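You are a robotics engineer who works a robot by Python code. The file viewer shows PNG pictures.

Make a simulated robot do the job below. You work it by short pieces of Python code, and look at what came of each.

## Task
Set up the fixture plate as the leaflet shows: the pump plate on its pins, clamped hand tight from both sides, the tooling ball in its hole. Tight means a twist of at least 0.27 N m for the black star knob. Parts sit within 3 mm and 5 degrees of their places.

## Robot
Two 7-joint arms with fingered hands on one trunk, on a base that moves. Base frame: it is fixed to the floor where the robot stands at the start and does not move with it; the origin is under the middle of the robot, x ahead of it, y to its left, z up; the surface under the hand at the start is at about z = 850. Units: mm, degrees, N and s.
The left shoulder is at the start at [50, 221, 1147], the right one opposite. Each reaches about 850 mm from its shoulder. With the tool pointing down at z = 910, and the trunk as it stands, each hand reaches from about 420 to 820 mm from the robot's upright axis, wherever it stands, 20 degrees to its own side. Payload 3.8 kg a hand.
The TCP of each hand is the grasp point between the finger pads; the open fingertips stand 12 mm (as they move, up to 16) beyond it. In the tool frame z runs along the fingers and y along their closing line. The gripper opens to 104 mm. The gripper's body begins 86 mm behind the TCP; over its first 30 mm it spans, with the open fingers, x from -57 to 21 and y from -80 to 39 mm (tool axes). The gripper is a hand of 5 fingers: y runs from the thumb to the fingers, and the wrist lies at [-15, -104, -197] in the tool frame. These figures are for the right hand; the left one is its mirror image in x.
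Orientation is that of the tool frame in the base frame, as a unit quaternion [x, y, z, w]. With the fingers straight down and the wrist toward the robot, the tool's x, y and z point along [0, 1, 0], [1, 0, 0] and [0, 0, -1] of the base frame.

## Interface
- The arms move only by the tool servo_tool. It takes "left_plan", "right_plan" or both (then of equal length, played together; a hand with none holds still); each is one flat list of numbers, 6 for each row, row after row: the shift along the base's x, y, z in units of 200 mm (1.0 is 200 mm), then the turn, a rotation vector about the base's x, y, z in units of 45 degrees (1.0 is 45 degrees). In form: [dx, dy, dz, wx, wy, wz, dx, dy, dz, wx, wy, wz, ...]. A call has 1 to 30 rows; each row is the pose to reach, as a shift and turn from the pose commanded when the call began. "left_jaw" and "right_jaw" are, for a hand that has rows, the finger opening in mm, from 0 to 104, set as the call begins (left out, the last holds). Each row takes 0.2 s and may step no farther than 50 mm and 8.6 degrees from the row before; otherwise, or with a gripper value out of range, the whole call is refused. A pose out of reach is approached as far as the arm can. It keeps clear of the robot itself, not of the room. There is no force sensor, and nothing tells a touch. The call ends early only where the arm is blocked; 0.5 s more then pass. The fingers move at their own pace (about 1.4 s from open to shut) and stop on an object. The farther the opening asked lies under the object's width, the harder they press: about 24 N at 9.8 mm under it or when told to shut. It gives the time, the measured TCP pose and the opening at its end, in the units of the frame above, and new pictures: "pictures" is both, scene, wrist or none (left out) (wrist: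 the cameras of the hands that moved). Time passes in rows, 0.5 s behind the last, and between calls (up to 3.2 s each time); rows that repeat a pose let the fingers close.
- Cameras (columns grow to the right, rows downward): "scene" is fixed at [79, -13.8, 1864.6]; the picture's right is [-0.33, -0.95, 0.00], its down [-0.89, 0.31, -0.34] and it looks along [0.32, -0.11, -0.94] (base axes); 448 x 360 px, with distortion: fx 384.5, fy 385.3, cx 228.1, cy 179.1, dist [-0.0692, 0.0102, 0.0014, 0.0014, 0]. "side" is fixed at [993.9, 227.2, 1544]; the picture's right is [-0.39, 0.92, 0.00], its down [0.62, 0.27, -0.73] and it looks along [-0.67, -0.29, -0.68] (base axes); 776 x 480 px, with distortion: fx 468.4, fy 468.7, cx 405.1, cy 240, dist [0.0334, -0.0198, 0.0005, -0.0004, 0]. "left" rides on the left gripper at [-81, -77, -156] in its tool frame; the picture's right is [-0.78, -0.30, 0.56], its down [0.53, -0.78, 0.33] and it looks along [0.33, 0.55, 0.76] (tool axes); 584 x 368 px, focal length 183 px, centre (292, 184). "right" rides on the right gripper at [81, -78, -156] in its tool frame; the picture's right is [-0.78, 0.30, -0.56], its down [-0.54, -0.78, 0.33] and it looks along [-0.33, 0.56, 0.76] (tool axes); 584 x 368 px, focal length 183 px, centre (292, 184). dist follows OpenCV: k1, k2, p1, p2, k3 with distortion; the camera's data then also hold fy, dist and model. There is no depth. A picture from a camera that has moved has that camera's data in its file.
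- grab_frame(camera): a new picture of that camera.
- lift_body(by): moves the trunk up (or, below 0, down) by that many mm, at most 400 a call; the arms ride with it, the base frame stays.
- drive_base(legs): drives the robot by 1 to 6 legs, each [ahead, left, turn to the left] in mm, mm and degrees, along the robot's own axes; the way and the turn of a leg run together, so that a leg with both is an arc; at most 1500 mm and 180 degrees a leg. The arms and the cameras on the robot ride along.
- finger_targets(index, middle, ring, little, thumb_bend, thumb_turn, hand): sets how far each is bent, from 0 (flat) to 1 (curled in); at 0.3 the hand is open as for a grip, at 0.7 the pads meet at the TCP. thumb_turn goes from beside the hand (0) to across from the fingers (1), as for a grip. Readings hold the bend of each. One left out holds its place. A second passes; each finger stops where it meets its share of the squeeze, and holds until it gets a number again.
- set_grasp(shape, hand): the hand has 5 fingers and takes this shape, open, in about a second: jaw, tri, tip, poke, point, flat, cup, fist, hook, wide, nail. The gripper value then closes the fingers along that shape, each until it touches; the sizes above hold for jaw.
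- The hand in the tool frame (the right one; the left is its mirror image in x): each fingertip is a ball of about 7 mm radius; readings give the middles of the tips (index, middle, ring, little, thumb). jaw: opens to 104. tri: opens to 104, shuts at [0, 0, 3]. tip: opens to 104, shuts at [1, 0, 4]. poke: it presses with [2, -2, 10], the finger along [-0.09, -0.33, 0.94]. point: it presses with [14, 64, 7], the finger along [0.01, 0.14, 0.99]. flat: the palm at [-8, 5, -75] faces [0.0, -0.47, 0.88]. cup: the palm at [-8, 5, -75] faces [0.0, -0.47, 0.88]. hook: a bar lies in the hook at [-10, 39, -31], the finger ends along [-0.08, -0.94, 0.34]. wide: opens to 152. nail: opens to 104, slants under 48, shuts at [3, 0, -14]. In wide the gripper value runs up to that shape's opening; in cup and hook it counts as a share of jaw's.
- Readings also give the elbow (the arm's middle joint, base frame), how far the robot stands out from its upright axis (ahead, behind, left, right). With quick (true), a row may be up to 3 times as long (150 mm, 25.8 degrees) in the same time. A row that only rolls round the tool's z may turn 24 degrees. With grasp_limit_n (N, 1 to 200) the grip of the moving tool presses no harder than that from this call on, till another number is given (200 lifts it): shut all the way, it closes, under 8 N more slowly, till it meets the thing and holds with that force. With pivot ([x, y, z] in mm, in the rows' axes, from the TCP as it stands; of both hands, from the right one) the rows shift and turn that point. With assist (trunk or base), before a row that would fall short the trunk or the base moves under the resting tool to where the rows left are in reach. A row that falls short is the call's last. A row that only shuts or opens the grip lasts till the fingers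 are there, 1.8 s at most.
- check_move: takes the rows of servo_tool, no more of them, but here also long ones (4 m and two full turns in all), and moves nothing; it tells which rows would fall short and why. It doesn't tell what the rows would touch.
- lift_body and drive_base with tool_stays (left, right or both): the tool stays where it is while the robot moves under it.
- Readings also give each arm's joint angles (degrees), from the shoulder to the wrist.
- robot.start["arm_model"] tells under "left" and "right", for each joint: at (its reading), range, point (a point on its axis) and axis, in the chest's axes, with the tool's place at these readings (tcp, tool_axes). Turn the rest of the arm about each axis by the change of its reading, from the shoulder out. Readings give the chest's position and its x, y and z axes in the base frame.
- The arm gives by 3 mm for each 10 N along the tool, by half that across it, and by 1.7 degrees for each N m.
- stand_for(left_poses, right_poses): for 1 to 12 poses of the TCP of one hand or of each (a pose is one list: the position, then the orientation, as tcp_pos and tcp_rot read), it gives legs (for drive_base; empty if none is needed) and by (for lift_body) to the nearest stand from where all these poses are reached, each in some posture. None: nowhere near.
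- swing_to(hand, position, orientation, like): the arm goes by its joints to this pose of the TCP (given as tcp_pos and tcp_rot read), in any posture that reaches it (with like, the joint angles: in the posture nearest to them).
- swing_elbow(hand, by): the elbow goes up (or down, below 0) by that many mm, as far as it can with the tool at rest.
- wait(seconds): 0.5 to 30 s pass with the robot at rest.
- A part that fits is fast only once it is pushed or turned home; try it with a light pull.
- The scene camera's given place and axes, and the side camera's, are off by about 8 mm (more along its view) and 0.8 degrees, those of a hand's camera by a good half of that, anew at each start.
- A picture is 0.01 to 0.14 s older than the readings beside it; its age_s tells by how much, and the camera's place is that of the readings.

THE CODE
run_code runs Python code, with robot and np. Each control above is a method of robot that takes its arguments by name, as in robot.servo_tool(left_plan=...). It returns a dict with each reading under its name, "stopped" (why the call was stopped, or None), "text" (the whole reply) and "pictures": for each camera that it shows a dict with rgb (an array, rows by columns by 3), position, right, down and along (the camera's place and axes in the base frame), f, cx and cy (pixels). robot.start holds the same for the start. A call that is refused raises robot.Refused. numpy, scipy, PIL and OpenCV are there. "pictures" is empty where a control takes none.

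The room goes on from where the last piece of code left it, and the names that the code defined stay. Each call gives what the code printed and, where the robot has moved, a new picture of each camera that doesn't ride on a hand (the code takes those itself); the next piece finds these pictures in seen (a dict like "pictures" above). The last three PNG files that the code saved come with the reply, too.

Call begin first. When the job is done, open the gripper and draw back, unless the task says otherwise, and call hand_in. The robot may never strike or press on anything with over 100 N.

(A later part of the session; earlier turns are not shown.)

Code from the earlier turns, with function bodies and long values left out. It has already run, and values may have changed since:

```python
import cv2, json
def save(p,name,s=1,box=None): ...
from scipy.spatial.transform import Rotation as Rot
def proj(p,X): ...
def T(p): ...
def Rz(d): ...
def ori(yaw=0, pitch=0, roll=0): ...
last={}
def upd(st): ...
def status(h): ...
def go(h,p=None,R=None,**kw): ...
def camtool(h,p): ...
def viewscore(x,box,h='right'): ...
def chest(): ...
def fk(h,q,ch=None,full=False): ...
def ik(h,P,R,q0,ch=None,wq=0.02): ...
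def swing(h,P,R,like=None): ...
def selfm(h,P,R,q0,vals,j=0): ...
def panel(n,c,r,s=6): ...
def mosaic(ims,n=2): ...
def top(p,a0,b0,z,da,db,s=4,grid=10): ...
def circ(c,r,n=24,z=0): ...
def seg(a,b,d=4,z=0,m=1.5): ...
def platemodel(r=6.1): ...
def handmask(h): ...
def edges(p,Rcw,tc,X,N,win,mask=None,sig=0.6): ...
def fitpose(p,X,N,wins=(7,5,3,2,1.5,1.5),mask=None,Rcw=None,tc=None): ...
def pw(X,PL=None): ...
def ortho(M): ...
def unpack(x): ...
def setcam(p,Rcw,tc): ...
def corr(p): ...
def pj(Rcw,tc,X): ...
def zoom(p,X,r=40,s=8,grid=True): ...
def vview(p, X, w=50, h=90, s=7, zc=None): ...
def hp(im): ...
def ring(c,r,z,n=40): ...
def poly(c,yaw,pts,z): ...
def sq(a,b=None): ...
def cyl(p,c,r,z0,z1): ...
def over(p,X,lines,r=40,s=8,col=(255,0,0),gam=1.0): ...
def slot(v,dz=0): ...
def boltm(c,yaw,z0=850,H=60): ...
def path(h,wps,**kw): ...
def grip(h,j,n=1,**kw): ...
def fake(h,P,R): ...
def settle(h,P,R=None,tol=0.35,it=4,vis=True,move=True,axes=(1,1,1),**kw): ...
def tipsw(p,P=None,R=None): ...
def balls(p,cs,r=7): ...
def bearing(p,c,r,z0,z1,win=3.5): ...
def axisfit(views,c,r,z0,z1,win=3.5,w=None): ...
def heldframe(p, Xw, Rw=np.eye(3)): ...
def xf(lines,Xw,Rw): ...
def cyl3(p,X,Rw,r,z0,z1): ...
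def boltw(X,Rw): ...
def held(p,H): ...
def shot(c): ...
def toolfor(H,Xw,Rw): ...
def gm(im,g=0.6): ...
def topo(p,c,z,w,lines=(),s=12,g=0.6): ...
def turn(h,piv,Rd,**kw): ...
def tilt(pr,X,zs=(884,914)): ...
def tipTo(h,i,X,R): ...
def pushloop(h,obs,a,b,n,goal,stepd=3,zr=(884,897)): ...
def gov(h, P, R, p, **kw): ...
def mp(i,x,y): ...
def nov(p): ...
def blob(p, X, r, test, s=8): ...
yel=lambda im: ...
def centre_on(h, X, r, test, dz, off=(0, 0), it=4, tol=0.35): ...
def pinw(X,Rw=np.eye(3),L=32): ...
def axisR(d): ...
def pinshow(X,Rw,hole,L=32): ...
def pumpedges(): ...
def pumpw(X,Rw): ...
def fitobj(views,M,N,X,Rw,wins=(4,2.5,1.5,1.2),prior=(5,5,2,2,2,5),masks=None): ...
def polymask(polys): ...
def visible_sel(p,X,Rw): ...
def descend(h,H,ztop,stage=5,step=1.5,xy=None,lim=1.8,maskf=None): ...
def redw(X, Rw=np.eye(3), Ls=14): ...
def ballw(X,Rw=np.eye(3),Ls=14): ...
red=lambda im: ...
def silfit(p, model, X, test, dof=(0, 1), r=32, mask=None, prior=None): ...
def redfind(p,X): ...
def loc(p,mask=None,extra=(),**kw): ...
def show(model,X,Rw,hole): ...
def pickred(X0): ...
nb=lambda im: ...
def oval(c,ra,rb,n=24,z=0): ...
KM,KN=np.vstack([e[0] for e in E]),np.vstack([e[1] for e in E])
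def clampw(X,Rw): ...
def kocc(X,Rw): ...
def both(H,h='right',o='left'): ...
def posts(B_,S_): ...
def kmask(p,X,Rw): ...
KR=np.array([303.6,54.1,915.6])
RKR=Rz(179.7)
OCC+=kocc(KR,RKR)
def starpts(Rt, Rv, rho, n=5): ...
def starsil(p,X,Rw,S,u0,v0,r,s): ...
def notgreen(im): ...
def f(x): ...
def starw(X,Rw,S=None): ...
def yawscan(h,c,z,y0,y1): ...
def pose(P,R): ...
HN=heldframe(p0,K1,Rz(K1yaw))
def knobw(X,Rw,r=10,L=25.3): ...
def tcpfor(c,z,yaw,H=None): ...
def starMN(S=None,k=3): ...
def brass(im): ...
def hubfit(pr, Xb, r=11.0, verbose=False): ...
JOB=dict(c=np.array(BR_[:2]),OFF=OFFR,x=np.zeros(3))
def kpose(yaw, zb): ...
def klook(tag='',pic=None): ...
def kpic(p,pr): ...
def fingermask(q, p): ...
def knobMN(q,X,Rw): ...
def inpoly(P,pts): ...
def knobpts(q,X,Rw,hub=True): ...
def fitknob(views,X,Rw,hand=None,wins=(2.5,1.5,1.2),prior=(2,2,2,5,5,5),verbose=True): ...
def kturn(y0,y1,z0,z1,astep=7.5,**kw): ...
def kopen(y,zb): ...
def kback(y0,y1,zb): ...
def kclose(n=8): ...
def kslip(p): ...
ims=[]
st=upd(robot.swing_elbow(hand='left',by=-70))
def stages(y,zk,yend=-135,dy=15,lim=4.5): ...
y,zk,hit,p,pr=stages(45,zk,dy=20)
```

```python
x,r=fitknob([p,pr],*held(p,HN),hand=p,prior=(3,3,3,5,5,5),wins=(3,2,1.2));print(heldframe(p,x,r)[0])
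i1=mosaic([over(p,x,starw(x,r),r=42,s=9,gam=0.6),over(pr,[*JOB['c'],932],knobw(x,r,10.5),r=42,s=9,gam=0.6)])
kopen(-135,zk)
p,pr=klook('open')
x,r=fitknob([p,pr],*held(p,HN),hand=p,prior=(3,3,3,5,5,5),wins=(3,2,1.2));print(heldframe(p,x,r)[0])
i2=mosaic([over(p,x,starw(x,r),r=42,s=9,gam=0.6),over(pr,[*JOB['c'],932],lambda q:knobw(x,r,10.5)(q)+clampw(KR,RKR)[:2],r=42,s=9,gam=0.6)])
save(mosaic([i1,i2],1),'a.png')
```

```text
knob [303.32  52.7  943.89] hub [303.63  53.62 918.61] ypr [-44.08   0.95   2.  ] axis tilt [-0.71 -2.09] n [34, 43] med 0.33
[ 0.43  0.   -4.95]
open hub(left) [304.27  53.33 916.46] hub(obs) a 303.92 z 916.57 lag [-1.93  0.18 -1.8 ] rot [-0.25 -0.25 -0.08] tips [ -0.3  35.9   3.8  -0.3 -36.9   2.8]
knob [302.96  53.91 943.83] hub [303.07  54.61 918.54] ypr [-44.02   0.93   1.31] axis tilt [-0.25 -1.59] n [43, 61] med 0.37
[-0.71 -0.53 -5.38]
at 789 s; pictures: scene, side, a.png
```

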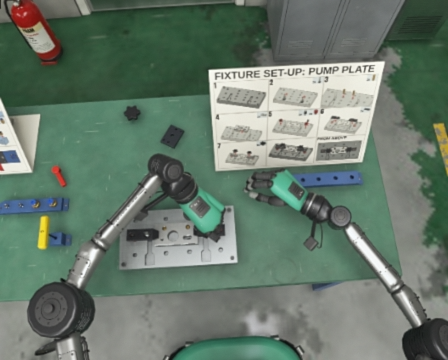

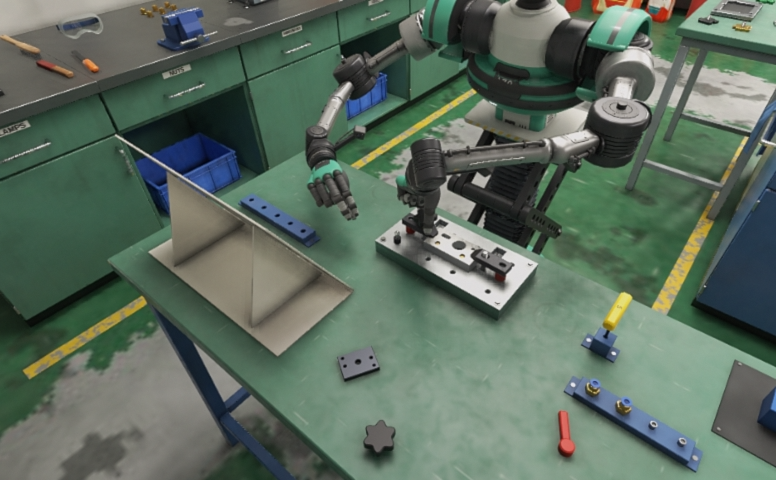

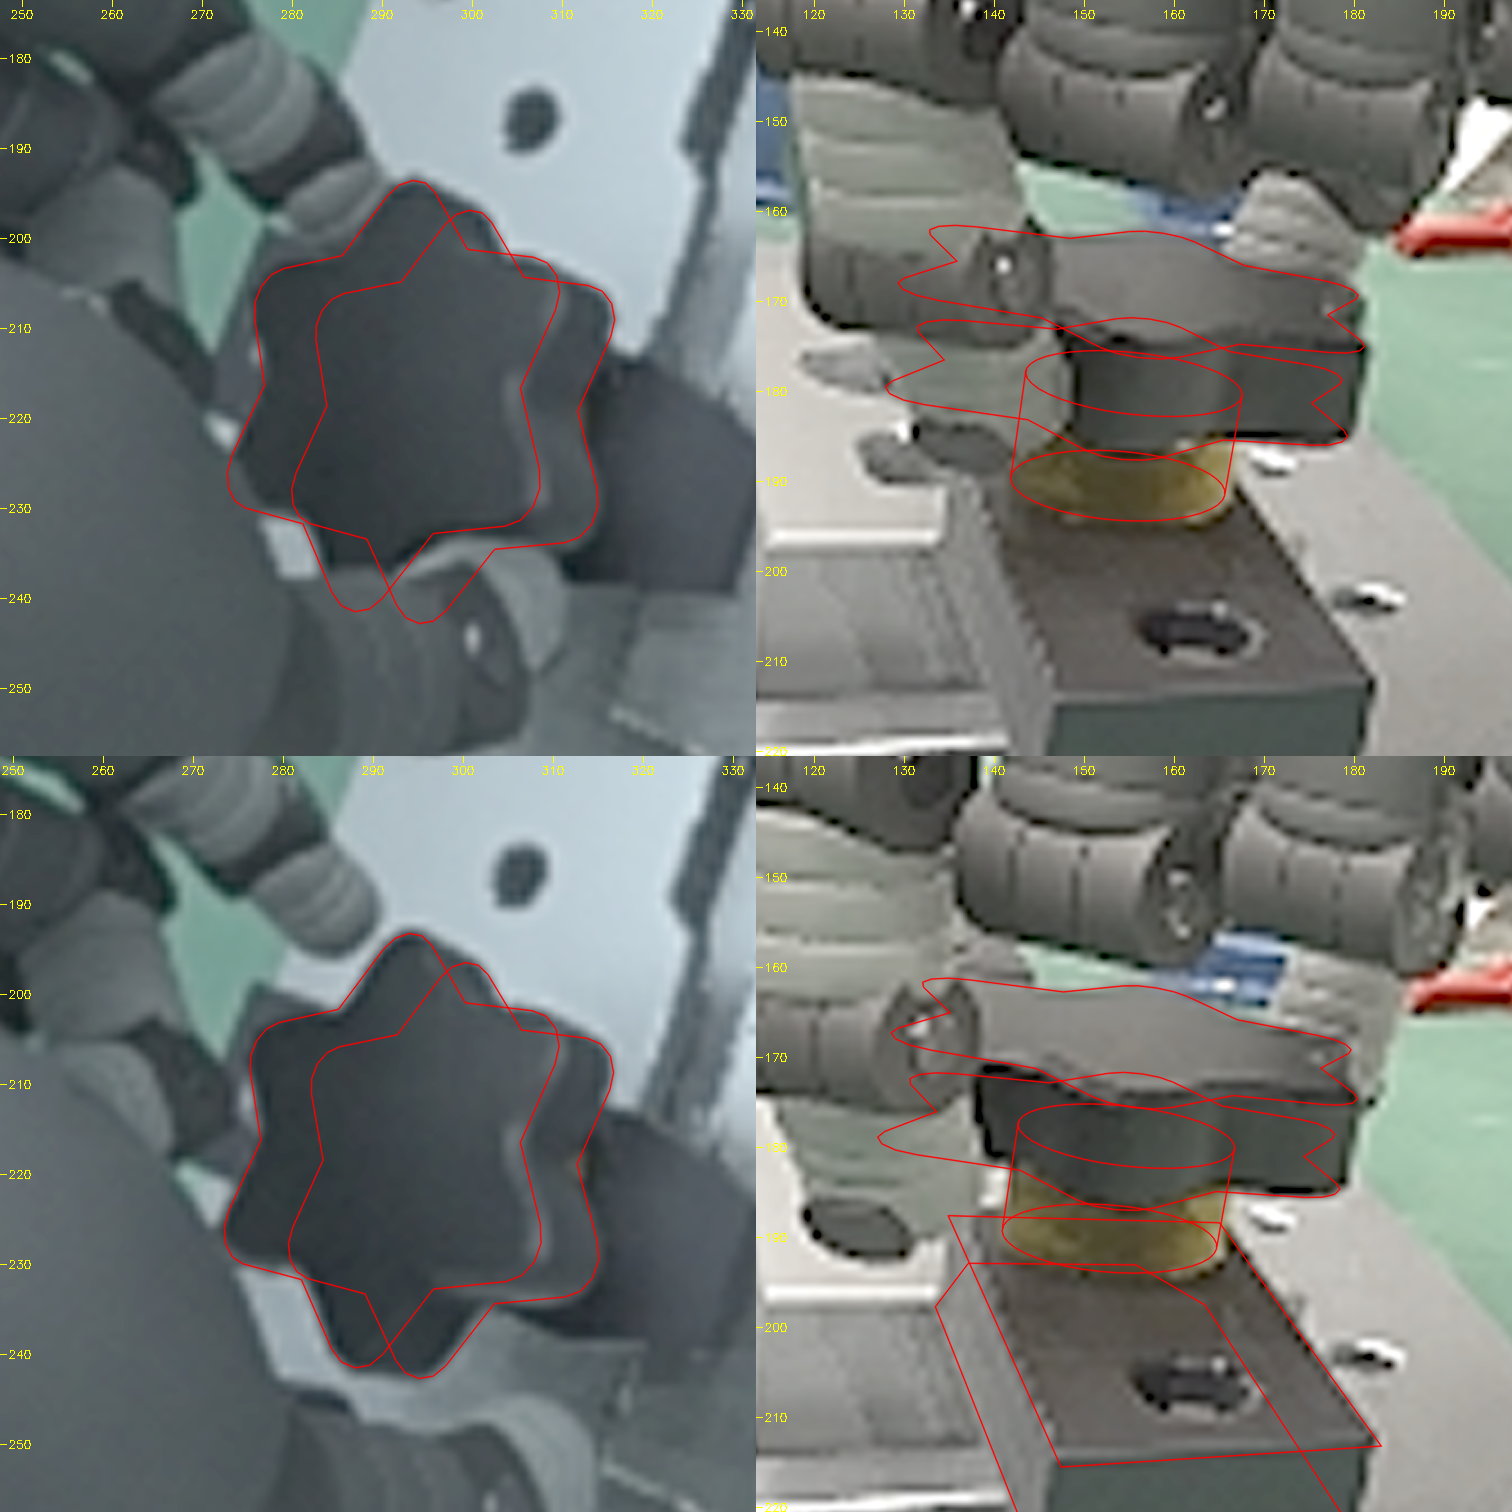

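```python
KLEN=26.0
def kfit(p,pr,tag=''):
    X,Rw=held(p,HN)
    x,r=fitknob([p,pr],X,Rw,hand=p,prior=(3,3,3,1.5,1.5,8),wins=(3,2,1.2),verbose=False)
    s=np.degrees(Rot.from_matrix(r@Rw.T).as_rotvec()[2])
    rv=np.degrees(Rot.from_matrix(p['Rv']@p['cR'].T).as_rotvec())
    print(tag,'top',x,'slip %.1f'%s,'hand lag %.2f'%rv[2],'in hand',heldframe(p,x,r)[0],'tips',p['tips'][[0,4]].ravel())
    p['kx'],p['kr'],p['slip']=x,r,s;return x,r,s
def klook2(tag=''):
    p=nov(shot('left'));X,Rw=held(p,HN);ex=[np.vstack(starw(X,Rw))];loc(p,extra=ex,verbose=False)
    pr=loc(shot('right'),extra=ex+[np.vstack([ring(JOB['c'],12,z) for z in (915,940)])],verbose=False)
    kfit(p,pr,tag);return p,pr
def kpic2(p,pr):
    x,r=p['kx'],p['kr']
    return mosaic([over(p,x,starw(x,r),r=42,s=7,gam=0.6),over(pr,[*JOB['c'],932],knobw(x,r,10.5,KLEN),r=42,s=7,gam=0.6)])
zk=918.8;JOB['x']=np.array([-0.3,0.1,0]);ims=[]
for k in range(2):
    kback(-135,45,zk);kclose(8)
    kturn(45,-135,zk-0.1,zk-0.85,astep=10,hold=1);zk-=0.75
    p,pr=klook2('turned');ims.append(kpic2(p,pr))
    kopen(-135,zk);p,pr=klook2('open')
    if abs(p['slip'])>6: break
print(last['left_joint angles'],last['left_elbow'])
save(mosaic(ims,1),'a.png')
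```

```text
Traceback (most recent call last):
  File "code140", line 5, in kback
    kturn(y0,y1+4,zb,zb,astep=15);kturn(y1+4,y1,zb,zb,astep=4,hold=1)
    ~~~~~^^^^^^^^^^^^^^^^^^^^^^^^
  File "code139", line 3, in kturn
    return path('left',[kpose(y0+(y1-y0)*i/n,z0+(z1-z0)*i/n) for i in range(1,n+1)],astep=astep+0.1,quiet=True,**kw)
  File "code33", line 4, in path
    st=_p2(h,wps,**kw)
  File "code4", line 47, in path
    st=upd(robot.servo_tool(**a,**kw))
           ~~~~~~~~~~~~~~~~^^^^^^^^^^
Refused: row 1 steps farther than a row can; nothing moved
at 789 s; pictures: scene, side
```

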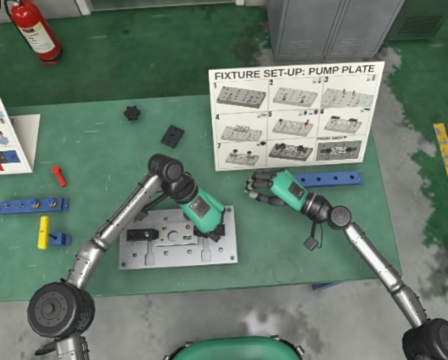

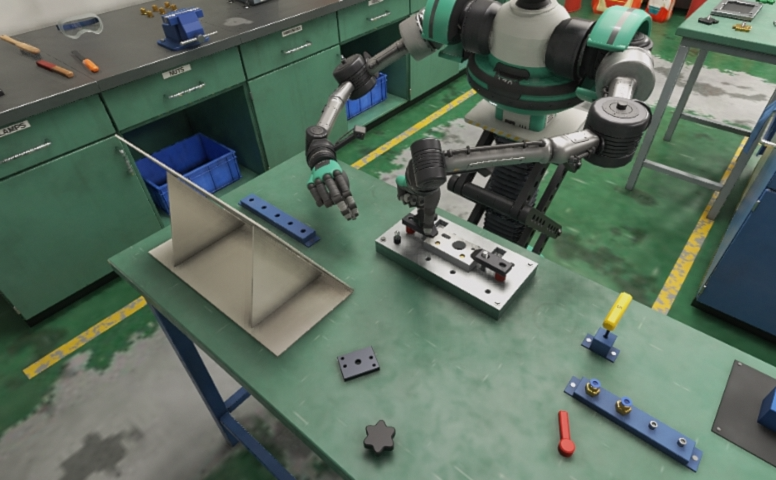

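```python
def kback(y0,y1,zb):
    go('left',*kpose(y0,zb),quiet=True)
    kturn(y0,y1+4,zb,zb,astep=15);kturn(y1+4,y1,zb,zb,astep=4,hold=1)
for k in range(2):
    kback(-135,45,zk);kclose(8)
    kturn(45,-135,zk-0.1,zk-0.85,astep=10,hold=1);zk-=0.75
    p,pr=klook2('turned');ims.append(kpic2(p,pr))
    kopen(-135,zk);p,pr=klook2('open')
    if abs(p['slip'])>6: break
print(last['left_joint angles'],last['left_elbow'])
save(mosaic(ims,1),'a.png')
```

```text
turned top [302.53  53.44 943.37] slip 9.9 hand lag 0.49 in hand [-0.44  0.27 -3.25] tips [  1.3  22.5   4.8  -2.9 -23.8   2.7]
open top [302.76  53.63 943.22] slip 11.2 hand lag 0.10 in hand [-0.44 -0.61 -3.95] tips [ -0.1  35.2   3.9   0.5 -38.4   3.1]
[94.9, 23.1, -88.3, 63.9, 124.4, -92.0, -93.8] [195.7, 264.9, 1143.9]
at 804 s; pictures: scene, side, a.png
```

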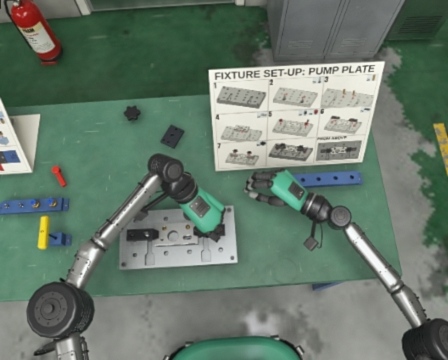

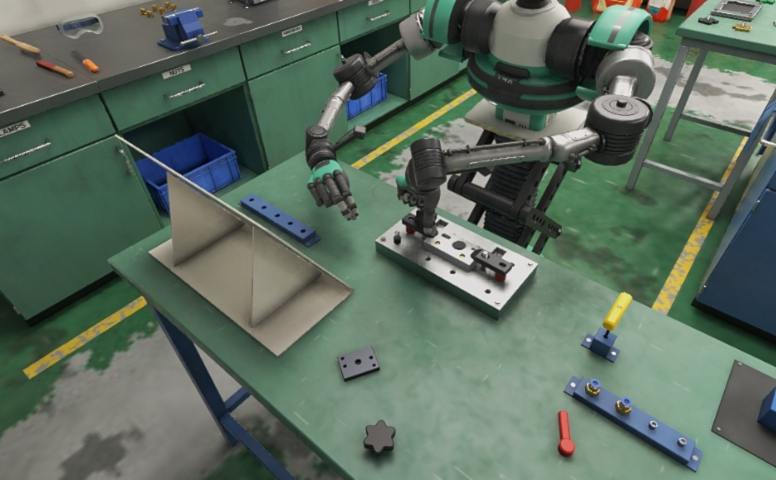

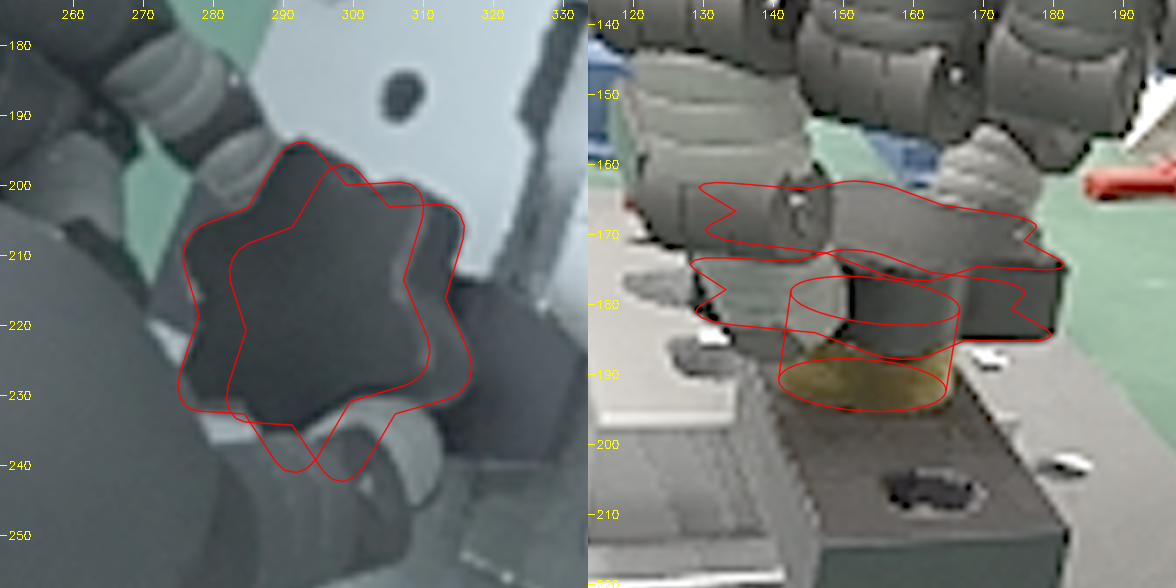

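```python
KX1,KR1=p['kx'].copy(),p['kr'].copy();print(Rot.from_matrix(KR1).as_euler('ZYX',degrees=True))
go('left',*kpose(-135,zk+35),step=8,quiet=True)
def kocc2(x,r): return [np.vstack(starw(x,r)+[ring(x,11,x[2]-27)])]
def starmask(q,x,r):
    m=cv2.fillPoly(np.zeros((368,584),'u1'),[cv2.convexHull(proj(q,kocc2(x,r)[0]).astype('i4'))],1);return (cv2.dilate(m,np.ones((5,5),'u1'))==0)&handmask(q['cam'])
VV=[]
for P_,R_ in (((345,45,985),ori(-90)),((330,110,985),ori(-10))):
    go('left',P_,R_,step=20,hold=2,quiet=True)
    VV.append(loc(shot('left'),extra=kocc2(KX1,KR1)))
VV.append(loc(shot('right'),extra=kocc2(KX1,KR1)))
Xc,Rc2=fitobj(VV,KM,KN,KR,RKR,wins=(3,2,1.5,1.2),prior=(2,2,1,.5,.5,4),masks=[starmask(q,KX1,KR1) for q in VV])
x,r=fitknob(VV,KX1,KR1,prior=(2,2,2,2,2,5))
save(mosaic([over(q,Xc+[0,-10,5],lambda q_:clampw(Xc,Rc2)[:2]+starw(x,r),r=55,s=6,gam=0.6) for q in VV],3),'a.png')
save(mosaic(VV[:2],1),'b.png',1.5)
```

```text
[-33.82   0.31   1.73]
loc left n 242 d [ 0.25 -0.4  -1.47  0.01 -0.04  0.07] vs cmd [-2.72 -0.46 -1.07]
loc left n 260 d [ 0.15 -0.28 -0.69 -0.13 -0.04  0.01] vs cmd [-1.82 -0.63 -2.59]
loc right n 246 d [ 0.88 -1.05 -0.58 -0.05 -0.07  0.1 ] vs cmd [0.41 0.24 0.92]
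fit [304.19  54.   916.37] ypr [178.09   0.17   0.14] n [44, 64, 70] med 0.31
knob [302.91  53.75 943.49] hub [303.27  54.58 917.5 ] ypr [-33.3    0.34   1.97] axis tilt [-0.8  -1.83] n [53, 50, 83] med 0.43
at 811 s; pictures: scene, side, a.png, b.png
```

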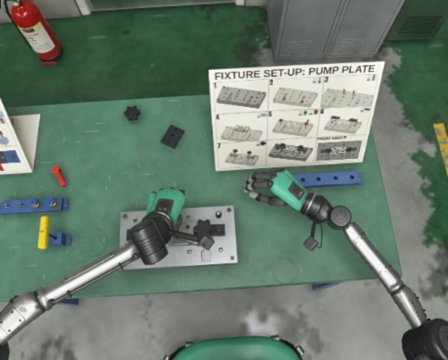

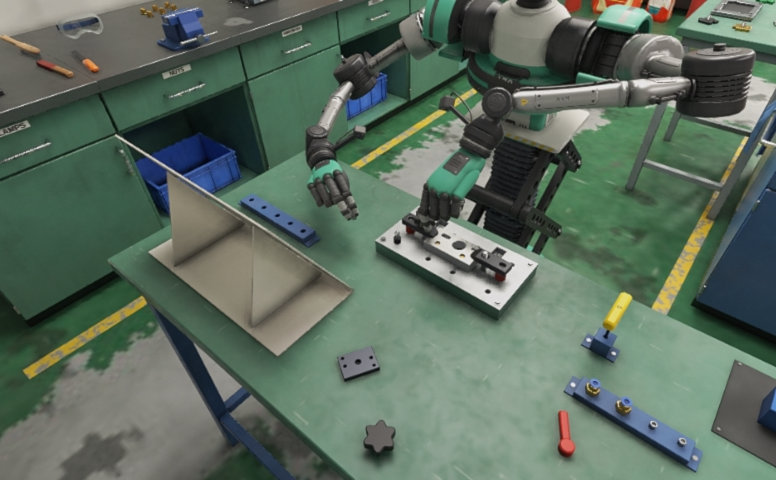

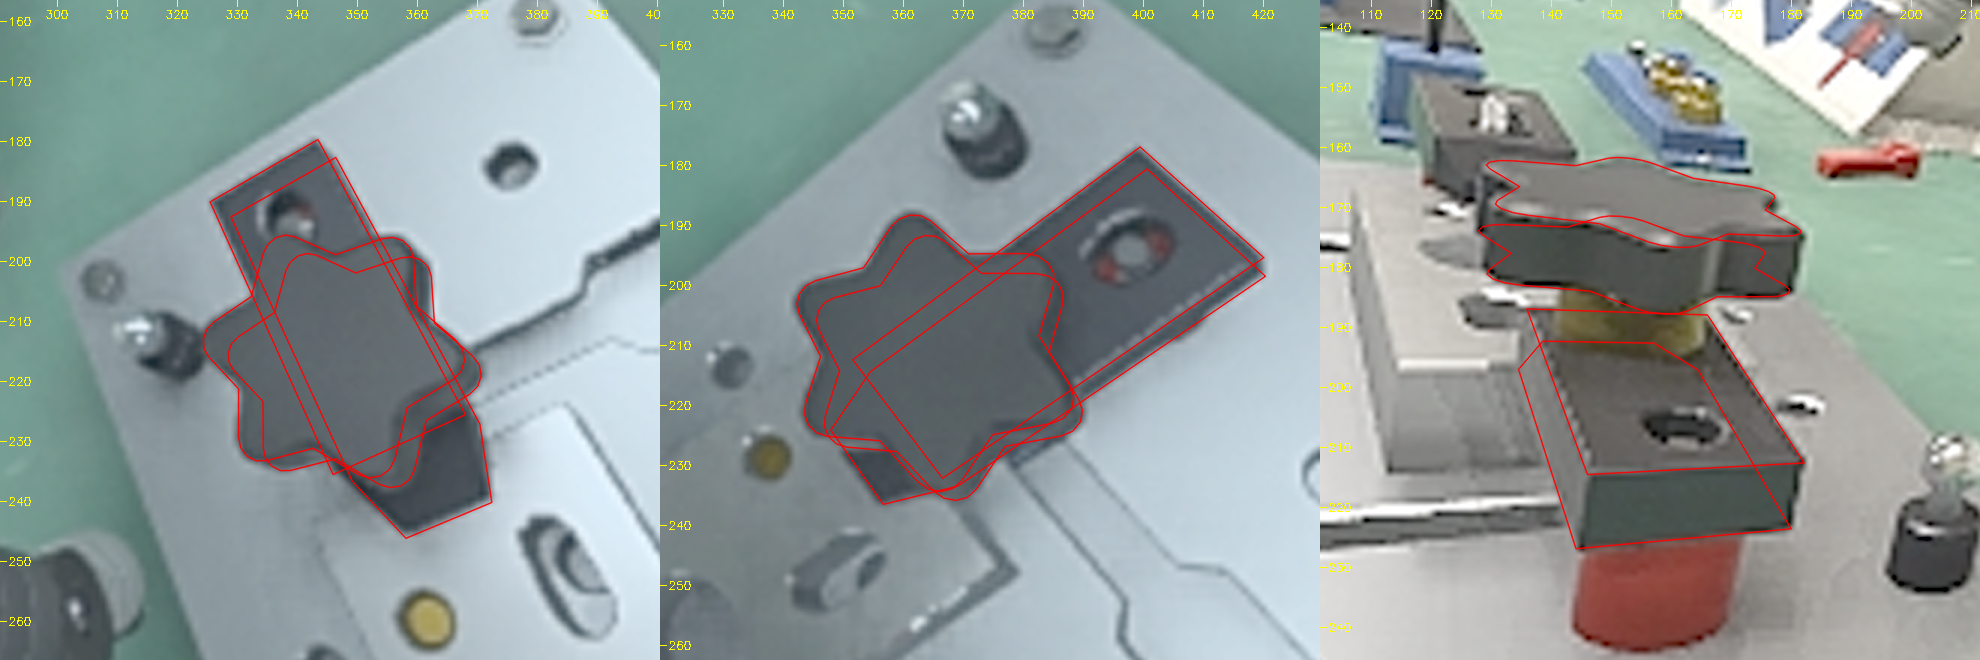

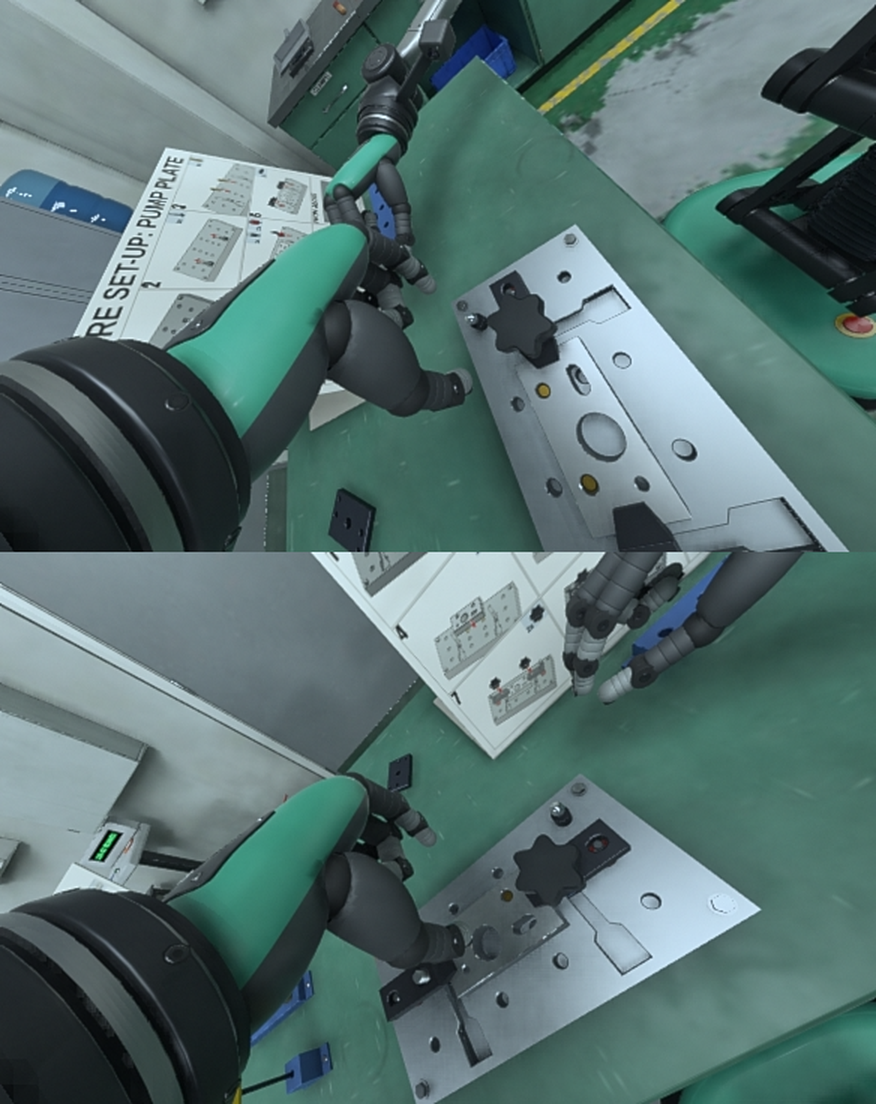

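```python
KX1,KR1=x.copy(),Rz(-33.4);KRf,RKRf=Xc.copy(),Rc2.copy()
zk=918.6;y=-3.5;JOB['c']=np.array([303.2,53.8]);JOB['x']=np.array([-0.1,0.0,0])
go('left',*kpose(y+10,zk+35),step=20,quiet=True)
st=upd(robot.swing_elbow(hand='left',by=-60));print(last['left_joint angles'],last['left_elbow'])
go('left',*kpose(y+10,zk),step=7,hold=1,quiet=True)
for yy in (y+5,y):
    go('left',*kpose(yy,zk),astep=2.5,hold=2,quiet=True);p,pr=klook2('free yaw %.1f'%yy)
save(kpic2(p,pr),'a.png')
```

```text
[106.0, 36.3, -95.1, 112.8, 59.4, -83.2, 85.4] [184.5, 333.7, 1187.3]
free yaw 1.5 top [303.01  53.3  943.49] slip -4.4 hand lag 0.03 in hand [ 0.03 -0.77 -2.05] tips [ -0.1  35.2   3.9   0.5 -38.4   3.1]
free yaw -3.5 top [302.73  52.99 943.49] slip 0.1 hand lag 0.26 in hand [-1.3  -1.39 -2.47] tips [ -0.1  35.2   3.9   0.5 -38.4   3.1]
at 817 s; pictures: scene, side, a.png
```

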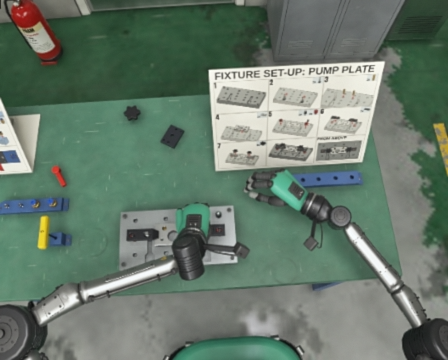

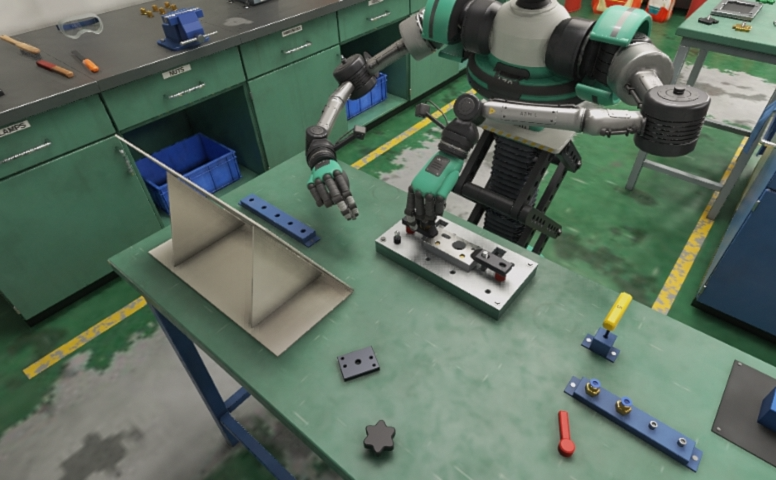

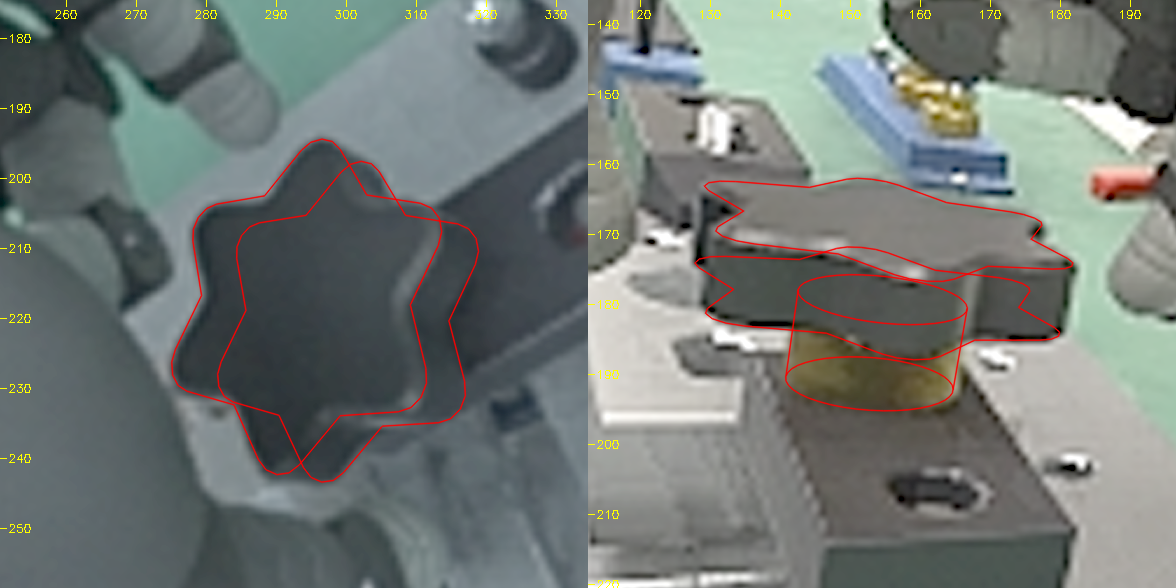

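```python
JOB['x']=np.array([-0.1,-0.6,-0.3])
go('left',*kpose(y,zk),quiet=True)
kclose(20)
def kyawabs(p): 
    a=Rot.from_matrix(p['kr']).as_euler('ZYX',degrees=True)[0];return (a+60)%60-60
def tighten(y,zk,n=8,dy=3,goal=1.2):
    for i in range(n):
        y-=dy;go('left',*kpose(y,zk),astep=1.5,hold=2,quiet=True)
        p,pr=klook2('yaw %.1f'%y)
        lag=np.degrees(Rot.from_matrix(p['Rv']@p['cR'].T).as_rotvec())[2];lr=np.degrees(Rot.from_matrix(p['R']@p['cR'].T).as_rotvec())[2]
        print('      knob yaw %.1f'%kyawabs(p),'lag by reading %.2f'%lr,'open',last['left_opening'],'pos lag',p['Pv']-p['cP'],last['left_bend'])
        if lag>goal or p['slip']>17: break
    return y,p,pr
p,pr=klook2('closed');print(kyawabs(p))
y,p,pr=tighten(y,zk,n=6)
save(kpic2(p,pr),'a.png')
```

```text
closed top [303.5   52.94 943.63] slip 1.5 hand lag 0.29 in hand [-0.34  0.28 -3.07] tips [  0.8  23.1   3.7  -1.3 -23.    2.1]
-31.799738868512293
yaw -6.5 top [303.66  52.85 943.61] slip 3.2 hand lag 0.03 in hand [-0.53  0.22 -3.23] tips [  0.8  23.1   3.7  -1.3 -23.    2.1]
      knob yaw -33.3 lag by reading -0.02 open 30.9 pos lag [-2.39 -0.35 -1.5 ] [0.57, 1.0, 1.0, 1.0, 0.57, 1.0]
yaw -9.5 top [303.59  53.13 943.46] slip 4.7 hand lag 0.19 in hand [-0.36 -0.03 -2.84] tips [  1.   22.7   3.9  -1.  -23.1   2.8]
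      knob yaw -34.7 lag by reading 0.25 open 30.7 pos lag [-2.23 -0.22 -1.24] [0.58, 1.0, 1.0, 1.0, 0.57, 1.0]
yaw -12.5 top [303.41  53.18 943.49] slip 6.5 hand lag 0.57 in hand [-0.5  -0.03 -2.88] tips [  1.   22.7   3.9  -1.  -23.1   3.5]
      knob yaw -35.5 lag by reading 0.52 open 30.7 pos lag [-2.36  0.03 -1.22] [0.58, 1.0, 1.0, 1.0, 0.57, 1.0]
yaw -15.5 top [303.41  52.75 943.65] slip 6.8 hand lag 0.72 in hand [-0.39 -0.05 -3.21] tips [  1.   22.7   3.9  -1.1 -22.4   2.2]
      knob yaw -38.1 lag by reading 0.59 open 30.4 pos lag [-2.36 -0.44 -1.35] [0.58, 1.0, 1.0, 1.0, 0.57, 1.0]
yaw -18.5 top [303.6   53.14 943.57] slip 7.2 hand lag 0.81 in hand [-0.16  0.18 -3.2 ] tips [  1.2  21.5   2.9  -2.2 -21.6   1.3]
      knob yaw -40.6 lag by reading 0.82 open 30.4 pos lag [-2.44 -0.13 -1.4 ] [0.58, 1.0, 1.0, 1.0, 0.57, 1.0]
yaw -21.5 top [303.71  53.34 943.76] slip 6.9 hand lag 0.75 in hand [-0.04  0.15 -3.19] tips [  0.6  21.3   4.2  -1.5 -21.    1.8]
      knob yaw -44.0 lag by reading 0.75 open 30.6 pos lag [-2.37  0.05 -1.19] [0.58, 1.0, 1.0, 1.0, 0.57, 1.0]
at 826 s; pictures: scene, side, a.png
```

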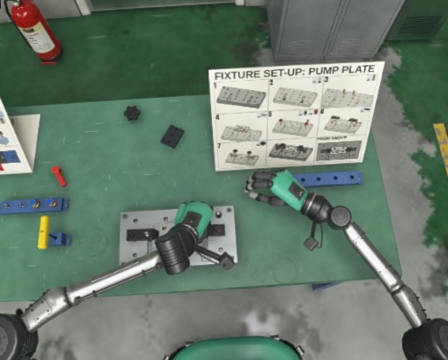

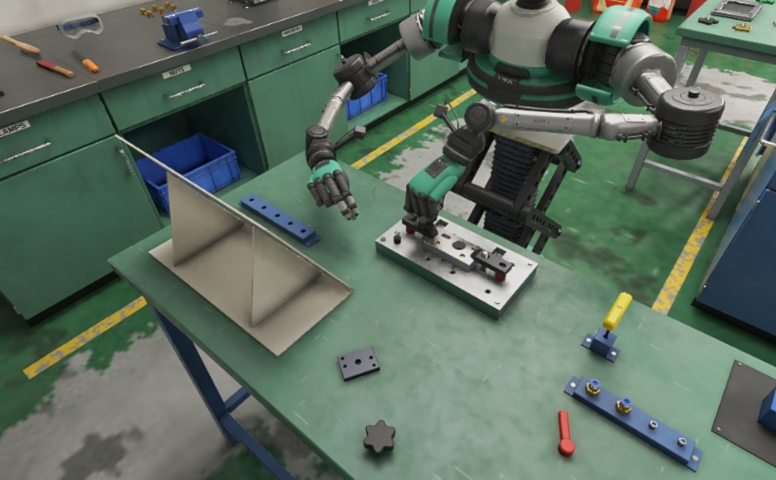

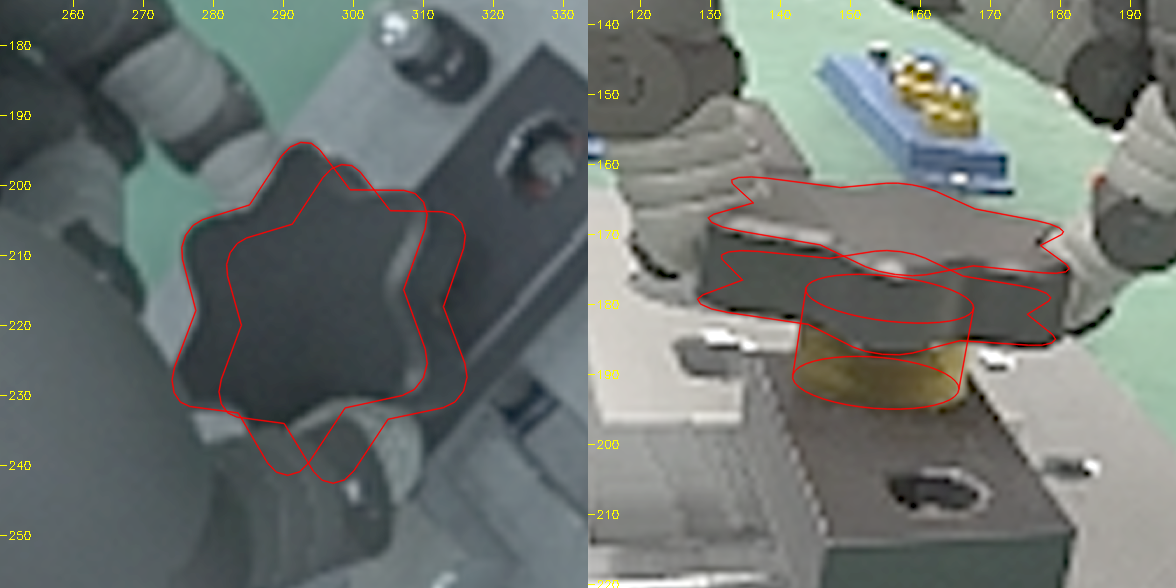

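```python
y,p,pr=tighten(y,zk,n=6,goal=1.15)
Xc,Rc2=fitobj([p,pr],KM,KN,KRf,RKRf,wins=(2,1.5,1.2),prior=(2,2,1,.5,.5,4),masks=[starmask(q,p['kx'],p['kr']) for q in (p,pr)])
save(kpic2(p,pr),'a.png')
```

```text
yaw -24.5 top [304.02  53.33 943.76] slip 6.8 hand lag 1.06 in hand [ 0.24  0.31 -3.08] tips [  0.6  21.3   4.2  -1.5 -21.    1.8]
      knob yaw -46.7 lag by reading 1.08 open 30.5 pos lag [-2.31 -0.05 -1.06] [0.58, 1.0, 1.0, 1.0, 0.57, 1.0]
yaw -27.5 top [304.42  53.27 943.57] slip 6.7 hand lag 1.09 in hand [ 0.44  0.6  -2.54] tips [  0.6  21.3   4.2  -1.7 -23.6   2.5]
      knob yaw -49.8 lag by reading 1.01 open 30.6 pos lag [-2.29 -0.05 -0.69] [0.58, 1.0, 1.0, 1.0, 0.57, 1.0]
yaw -30.5 top [304.62  53.22 943.59] slip 6.0 hand lag 1.01 in hand [ 0.8   0.09 -2.34] tips [  0.6  21.3   4.2   0.  -22.7   2.7]
      knob yaw -53.6 lag by reading 0.92 open 29.5 pos lag [-1.85 -0.55 -0.44] [0.58, 1.0, 1.0, 1.0, 0.58, 1.0]
!! large error [-2.93  0.29 -0.18]
yaw -33.5 top [304.03  53.09 943.85] slip 7.2 hand lag 1.39 in hand [ 0.4   0.22 -2.5 ] tips [  0.6  21.3   4.2  -0.8 -22.6   2.6]
      knob yaw -55.0 lag by reading 1.45 open 29.0 pos lag [-2.37 -0.16 -0.33] [0.58, 1.0, 1.0, 1.0, 0.58, 1.0]
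fit [304.46  54.13 915.89] ypr [178.49  -0.05   0.31] n [55, 82] med 0.39
at 830 s; pictures: scene, side, a.png
```

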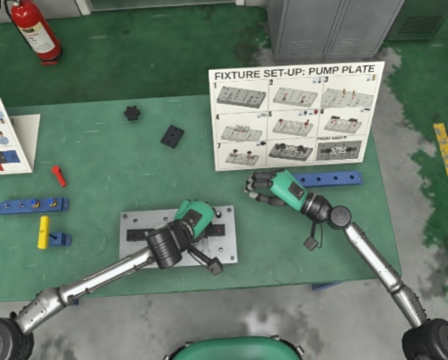

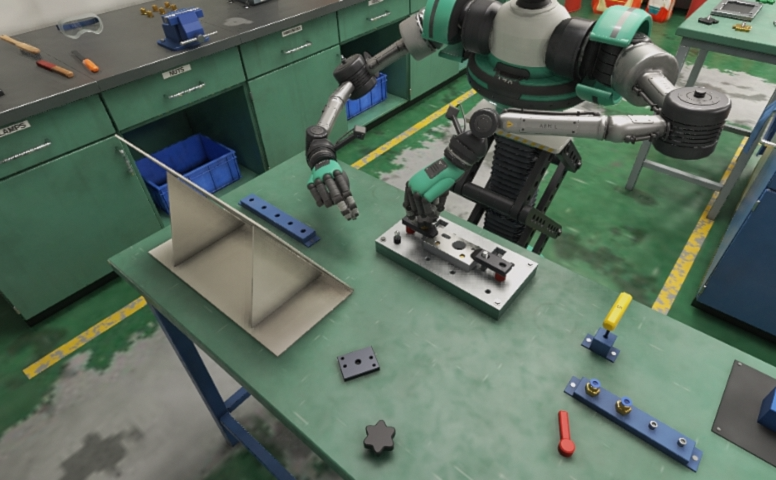

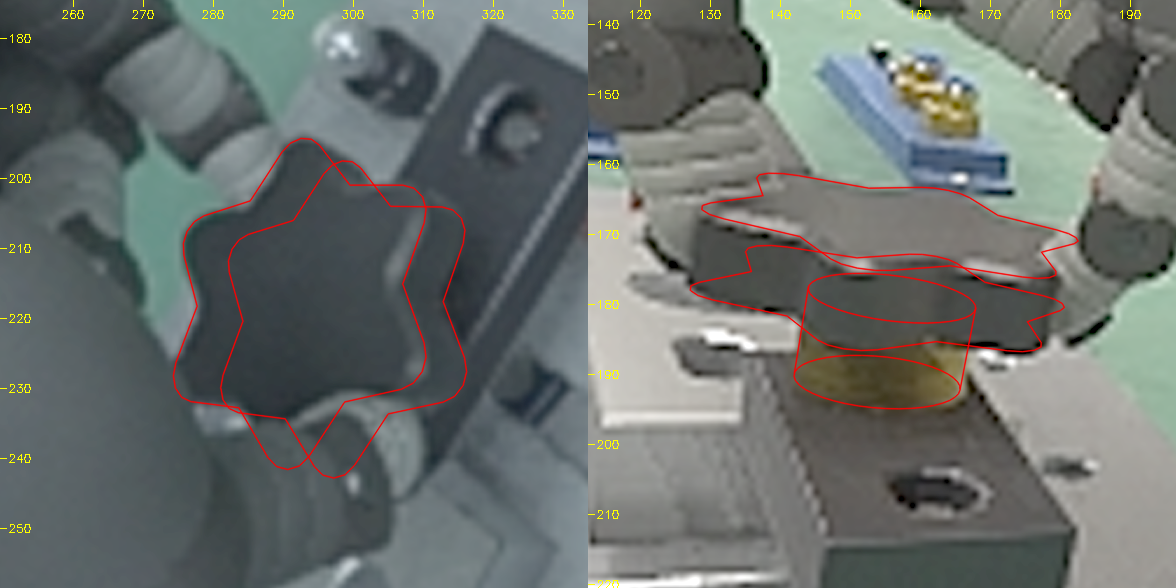

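```python
go('left',jaw=40,hold=2,quiet=True);go('left',jaw=58,hold=2,quiet=True)
p,pr=klook2('open');print(kyawabs(p),'lag by reading',np.degrees(Rot.from_matrix(p['R']@p['cR'].T).as_rotvec())[2])
KX1,KR1=p['kx'].copy(),Rz(kyawabs(p));K1Y=kyawabs(p)
save(kpic2(p,pr),'a.png')
go('left',*kpose(y,zk+45),step=8,quiet=True)
OCC+=kocc2(KX1,KR1)
print(last['text'])
```

```text
open top [301.51  51.65 944.02] slip 8.5 hand lag 0.14 in hand [-1.43 -1.78 -3.25] tips [ -0.1  35.7   3.8   0.6 -37.9   2.9]
-54.90642404204455 lag by reading 0.11209014005021439
clock: 835.2
left_tcp_pos: [305.2, -29.8, 986.0]
left_tcp_rot: [0.936, 0.351, 0.002, -0.003]
left_opening: 58.7
left_shape: tip
left_bend: [0.48, 0.93, 0.95, 0.97, 0.47, 1.0]
left_fingertips: [[-0.1, 35.7, 3.8], [8.1, -3.6, -47.8], [25.0, -6.6, -54.7], [37.0, -8.3, -62.2], [0.6, -37.9, 2.9]]
left_joint angles: [104.4, 45.8, -92.5, 111.8, 73.2, -60.1, 38.2]
left_elbow: [166.9, 376.7, 1180.0]
right_tcp_pos: [356.9, -170.3, 943.6]
right_tcp_rot: [0.443, 0.785, 0.432, 0.03]
right_opening: 9.6
right_shape: tri
right_bend: [0.67, 0.68, 0.95, 0.96, 0.66, 1.0]
right_fingertips: [[7.6, 10.6, 4.5], [-7.5, 10.7, 3.8], [-24.7, -6.7, -53.9], [-37.2, -8.1, -61.8], [0.1, -12.4, 3.2]]
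right_joint angles: [50.0, 46.2, -51.2, 88.8, 139.6, -25.7, -61.8]
right_elbow: [-107.7, -403.9, 1007.5]
left joints allow a turn about the tool's z of: [180.0, -170.0]
trunk travel left (down, up): [-231.0, 225.0]
robot x, y, heading: [-201.5, 55.0, -15.8]
stands out: [644.0, 357.0, 474.0, 495.0]
chest position: [-193.0, 52.6, 1159.8]
chest axes: [[0.9552, -0.264, -0.1334], [0.2664, 0.9639, 0.0], [0.1285, -0.0356, 0.9911]]
at 835 s; pictures: scene, side, a.png
```

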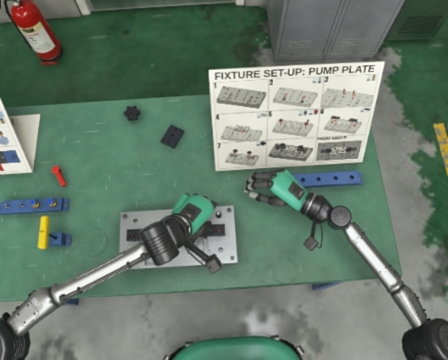

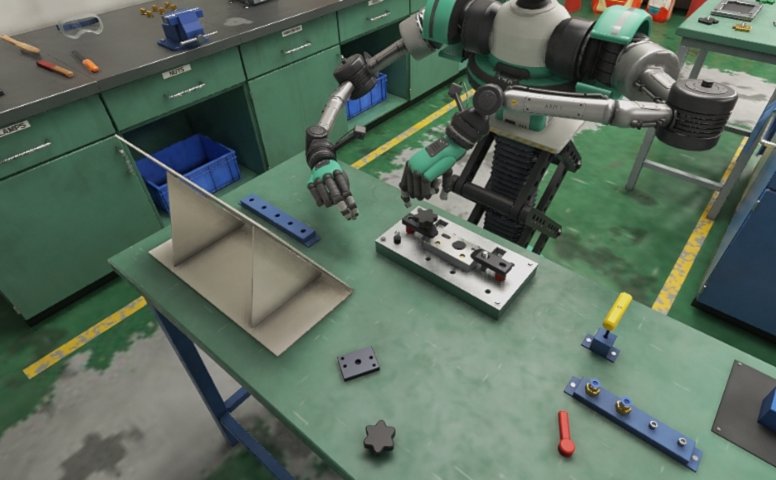

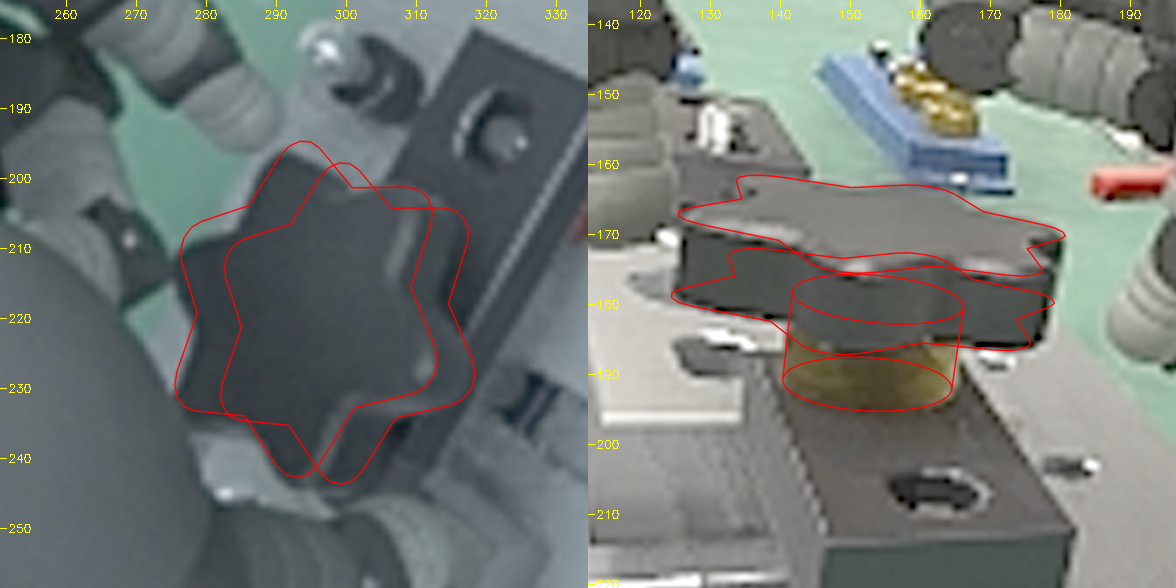

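```python
po,pro=p,pr
def fitknob_multi(views,X,yaws,hand=None,**kw):
    best=None
    for yy in yaws:
        x,r=fitknob(views,X,Rz(yy),hand=hand,wins=(3,2,1.2),prior=(3,3,2,3,3,8),**kw)
    return x,r
print('at release');xo,ro=fitknob_multi([po,pro],[301.5,52,943.5],(-54,-50,-46),hand=po)
VV=[]
for P_,R_ in (((345,45,990),ori(-90)),((330,110,990),ori(-10))):
    go('left',P_,R_,step=20,hold=2,quiet=True)
    VV.append(loc(shot('left')))
VV.append(loc(shot('right')))
print('now');x,r=fitknob_multi(VV,[302,53,943.5],(-54,-46,-50))
Xc,Rc2=fitobj(VV,KM,KN,KRf,RKRf,wins=(3,2,1.5,1.2),prior=(2,2,1,.5,.5,4),masks=[starmask(q,x,r) for q in VV])
save(mosaic([over(q,Xc+[0,-10,5],lambda q_:clampw(Xc,Rc2)[:2]+starw(x,r),r=55,s=6,gam=0.6) for q in VV],3),'a.png')
```

```text
at release
knob [302.33  53.16 943.45] hub [302.57  53.86 917.46] ypr [-49.65   0.83   1.4 ] axis tilt [-0.53 -1.54] n [40, 85] med 0.43
knob [302.36  53.14 943.48] hub [302.54  53.84 917.49] ypr [-49.46   0.91   1.31] axis tilt [-0.4  -1.54] n [41, 84] med 0.42
knob [302.37  53.14 943.46] hub [302.55  53.86 917.47] ypr [-49.34   0.95   1.33] axis tilt [-0.39 -1.58] n [41, 83] med 0.44
loc left n 245 d [-0.75  0.83 -1.25  0.06  0.06 -0.04] vs cmd [-3.43 -1.02  0.25]
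loc left n 262 d [ 0.68  1.17  0.25 -0.04 -0.07  0.03] vs cmd [-2.58 -0.89 -0.15]
loc right n 246 d [ 0.91 -1.08 -0.78 -0.04 -0.06  0.09] vs cmd [0.12 0.23 1.22]
now
knob [302.57  53.69 943.65] hub [302.54  54.09 917.66] ypr [-49.45   0.73   0.52] axis tilt [ 0.08 -0.9 ] n [56, 49, 77] med 0.42
knob [302.57  53.6  943.59] hub [302.58  54.14 917.6 ] ypr [-49.2    0.88   0.81] axis tilt [-0.03 -1.2 ] n [55, 47, 76] med 0.42
knob [302.55  53.64 943.64] hub [302.57  54.08 917.65] ypr [-49.29   0.7    0.66] axis tilt [-0.04 -0.96] n [56, 49, 76] med 0.42
fit [304.14  53.9  916.49] ypr [177.9    0.23   0.06] n [45, 67, 69] med 0.26
at 840 s; pictures: scene, side, a.png
```

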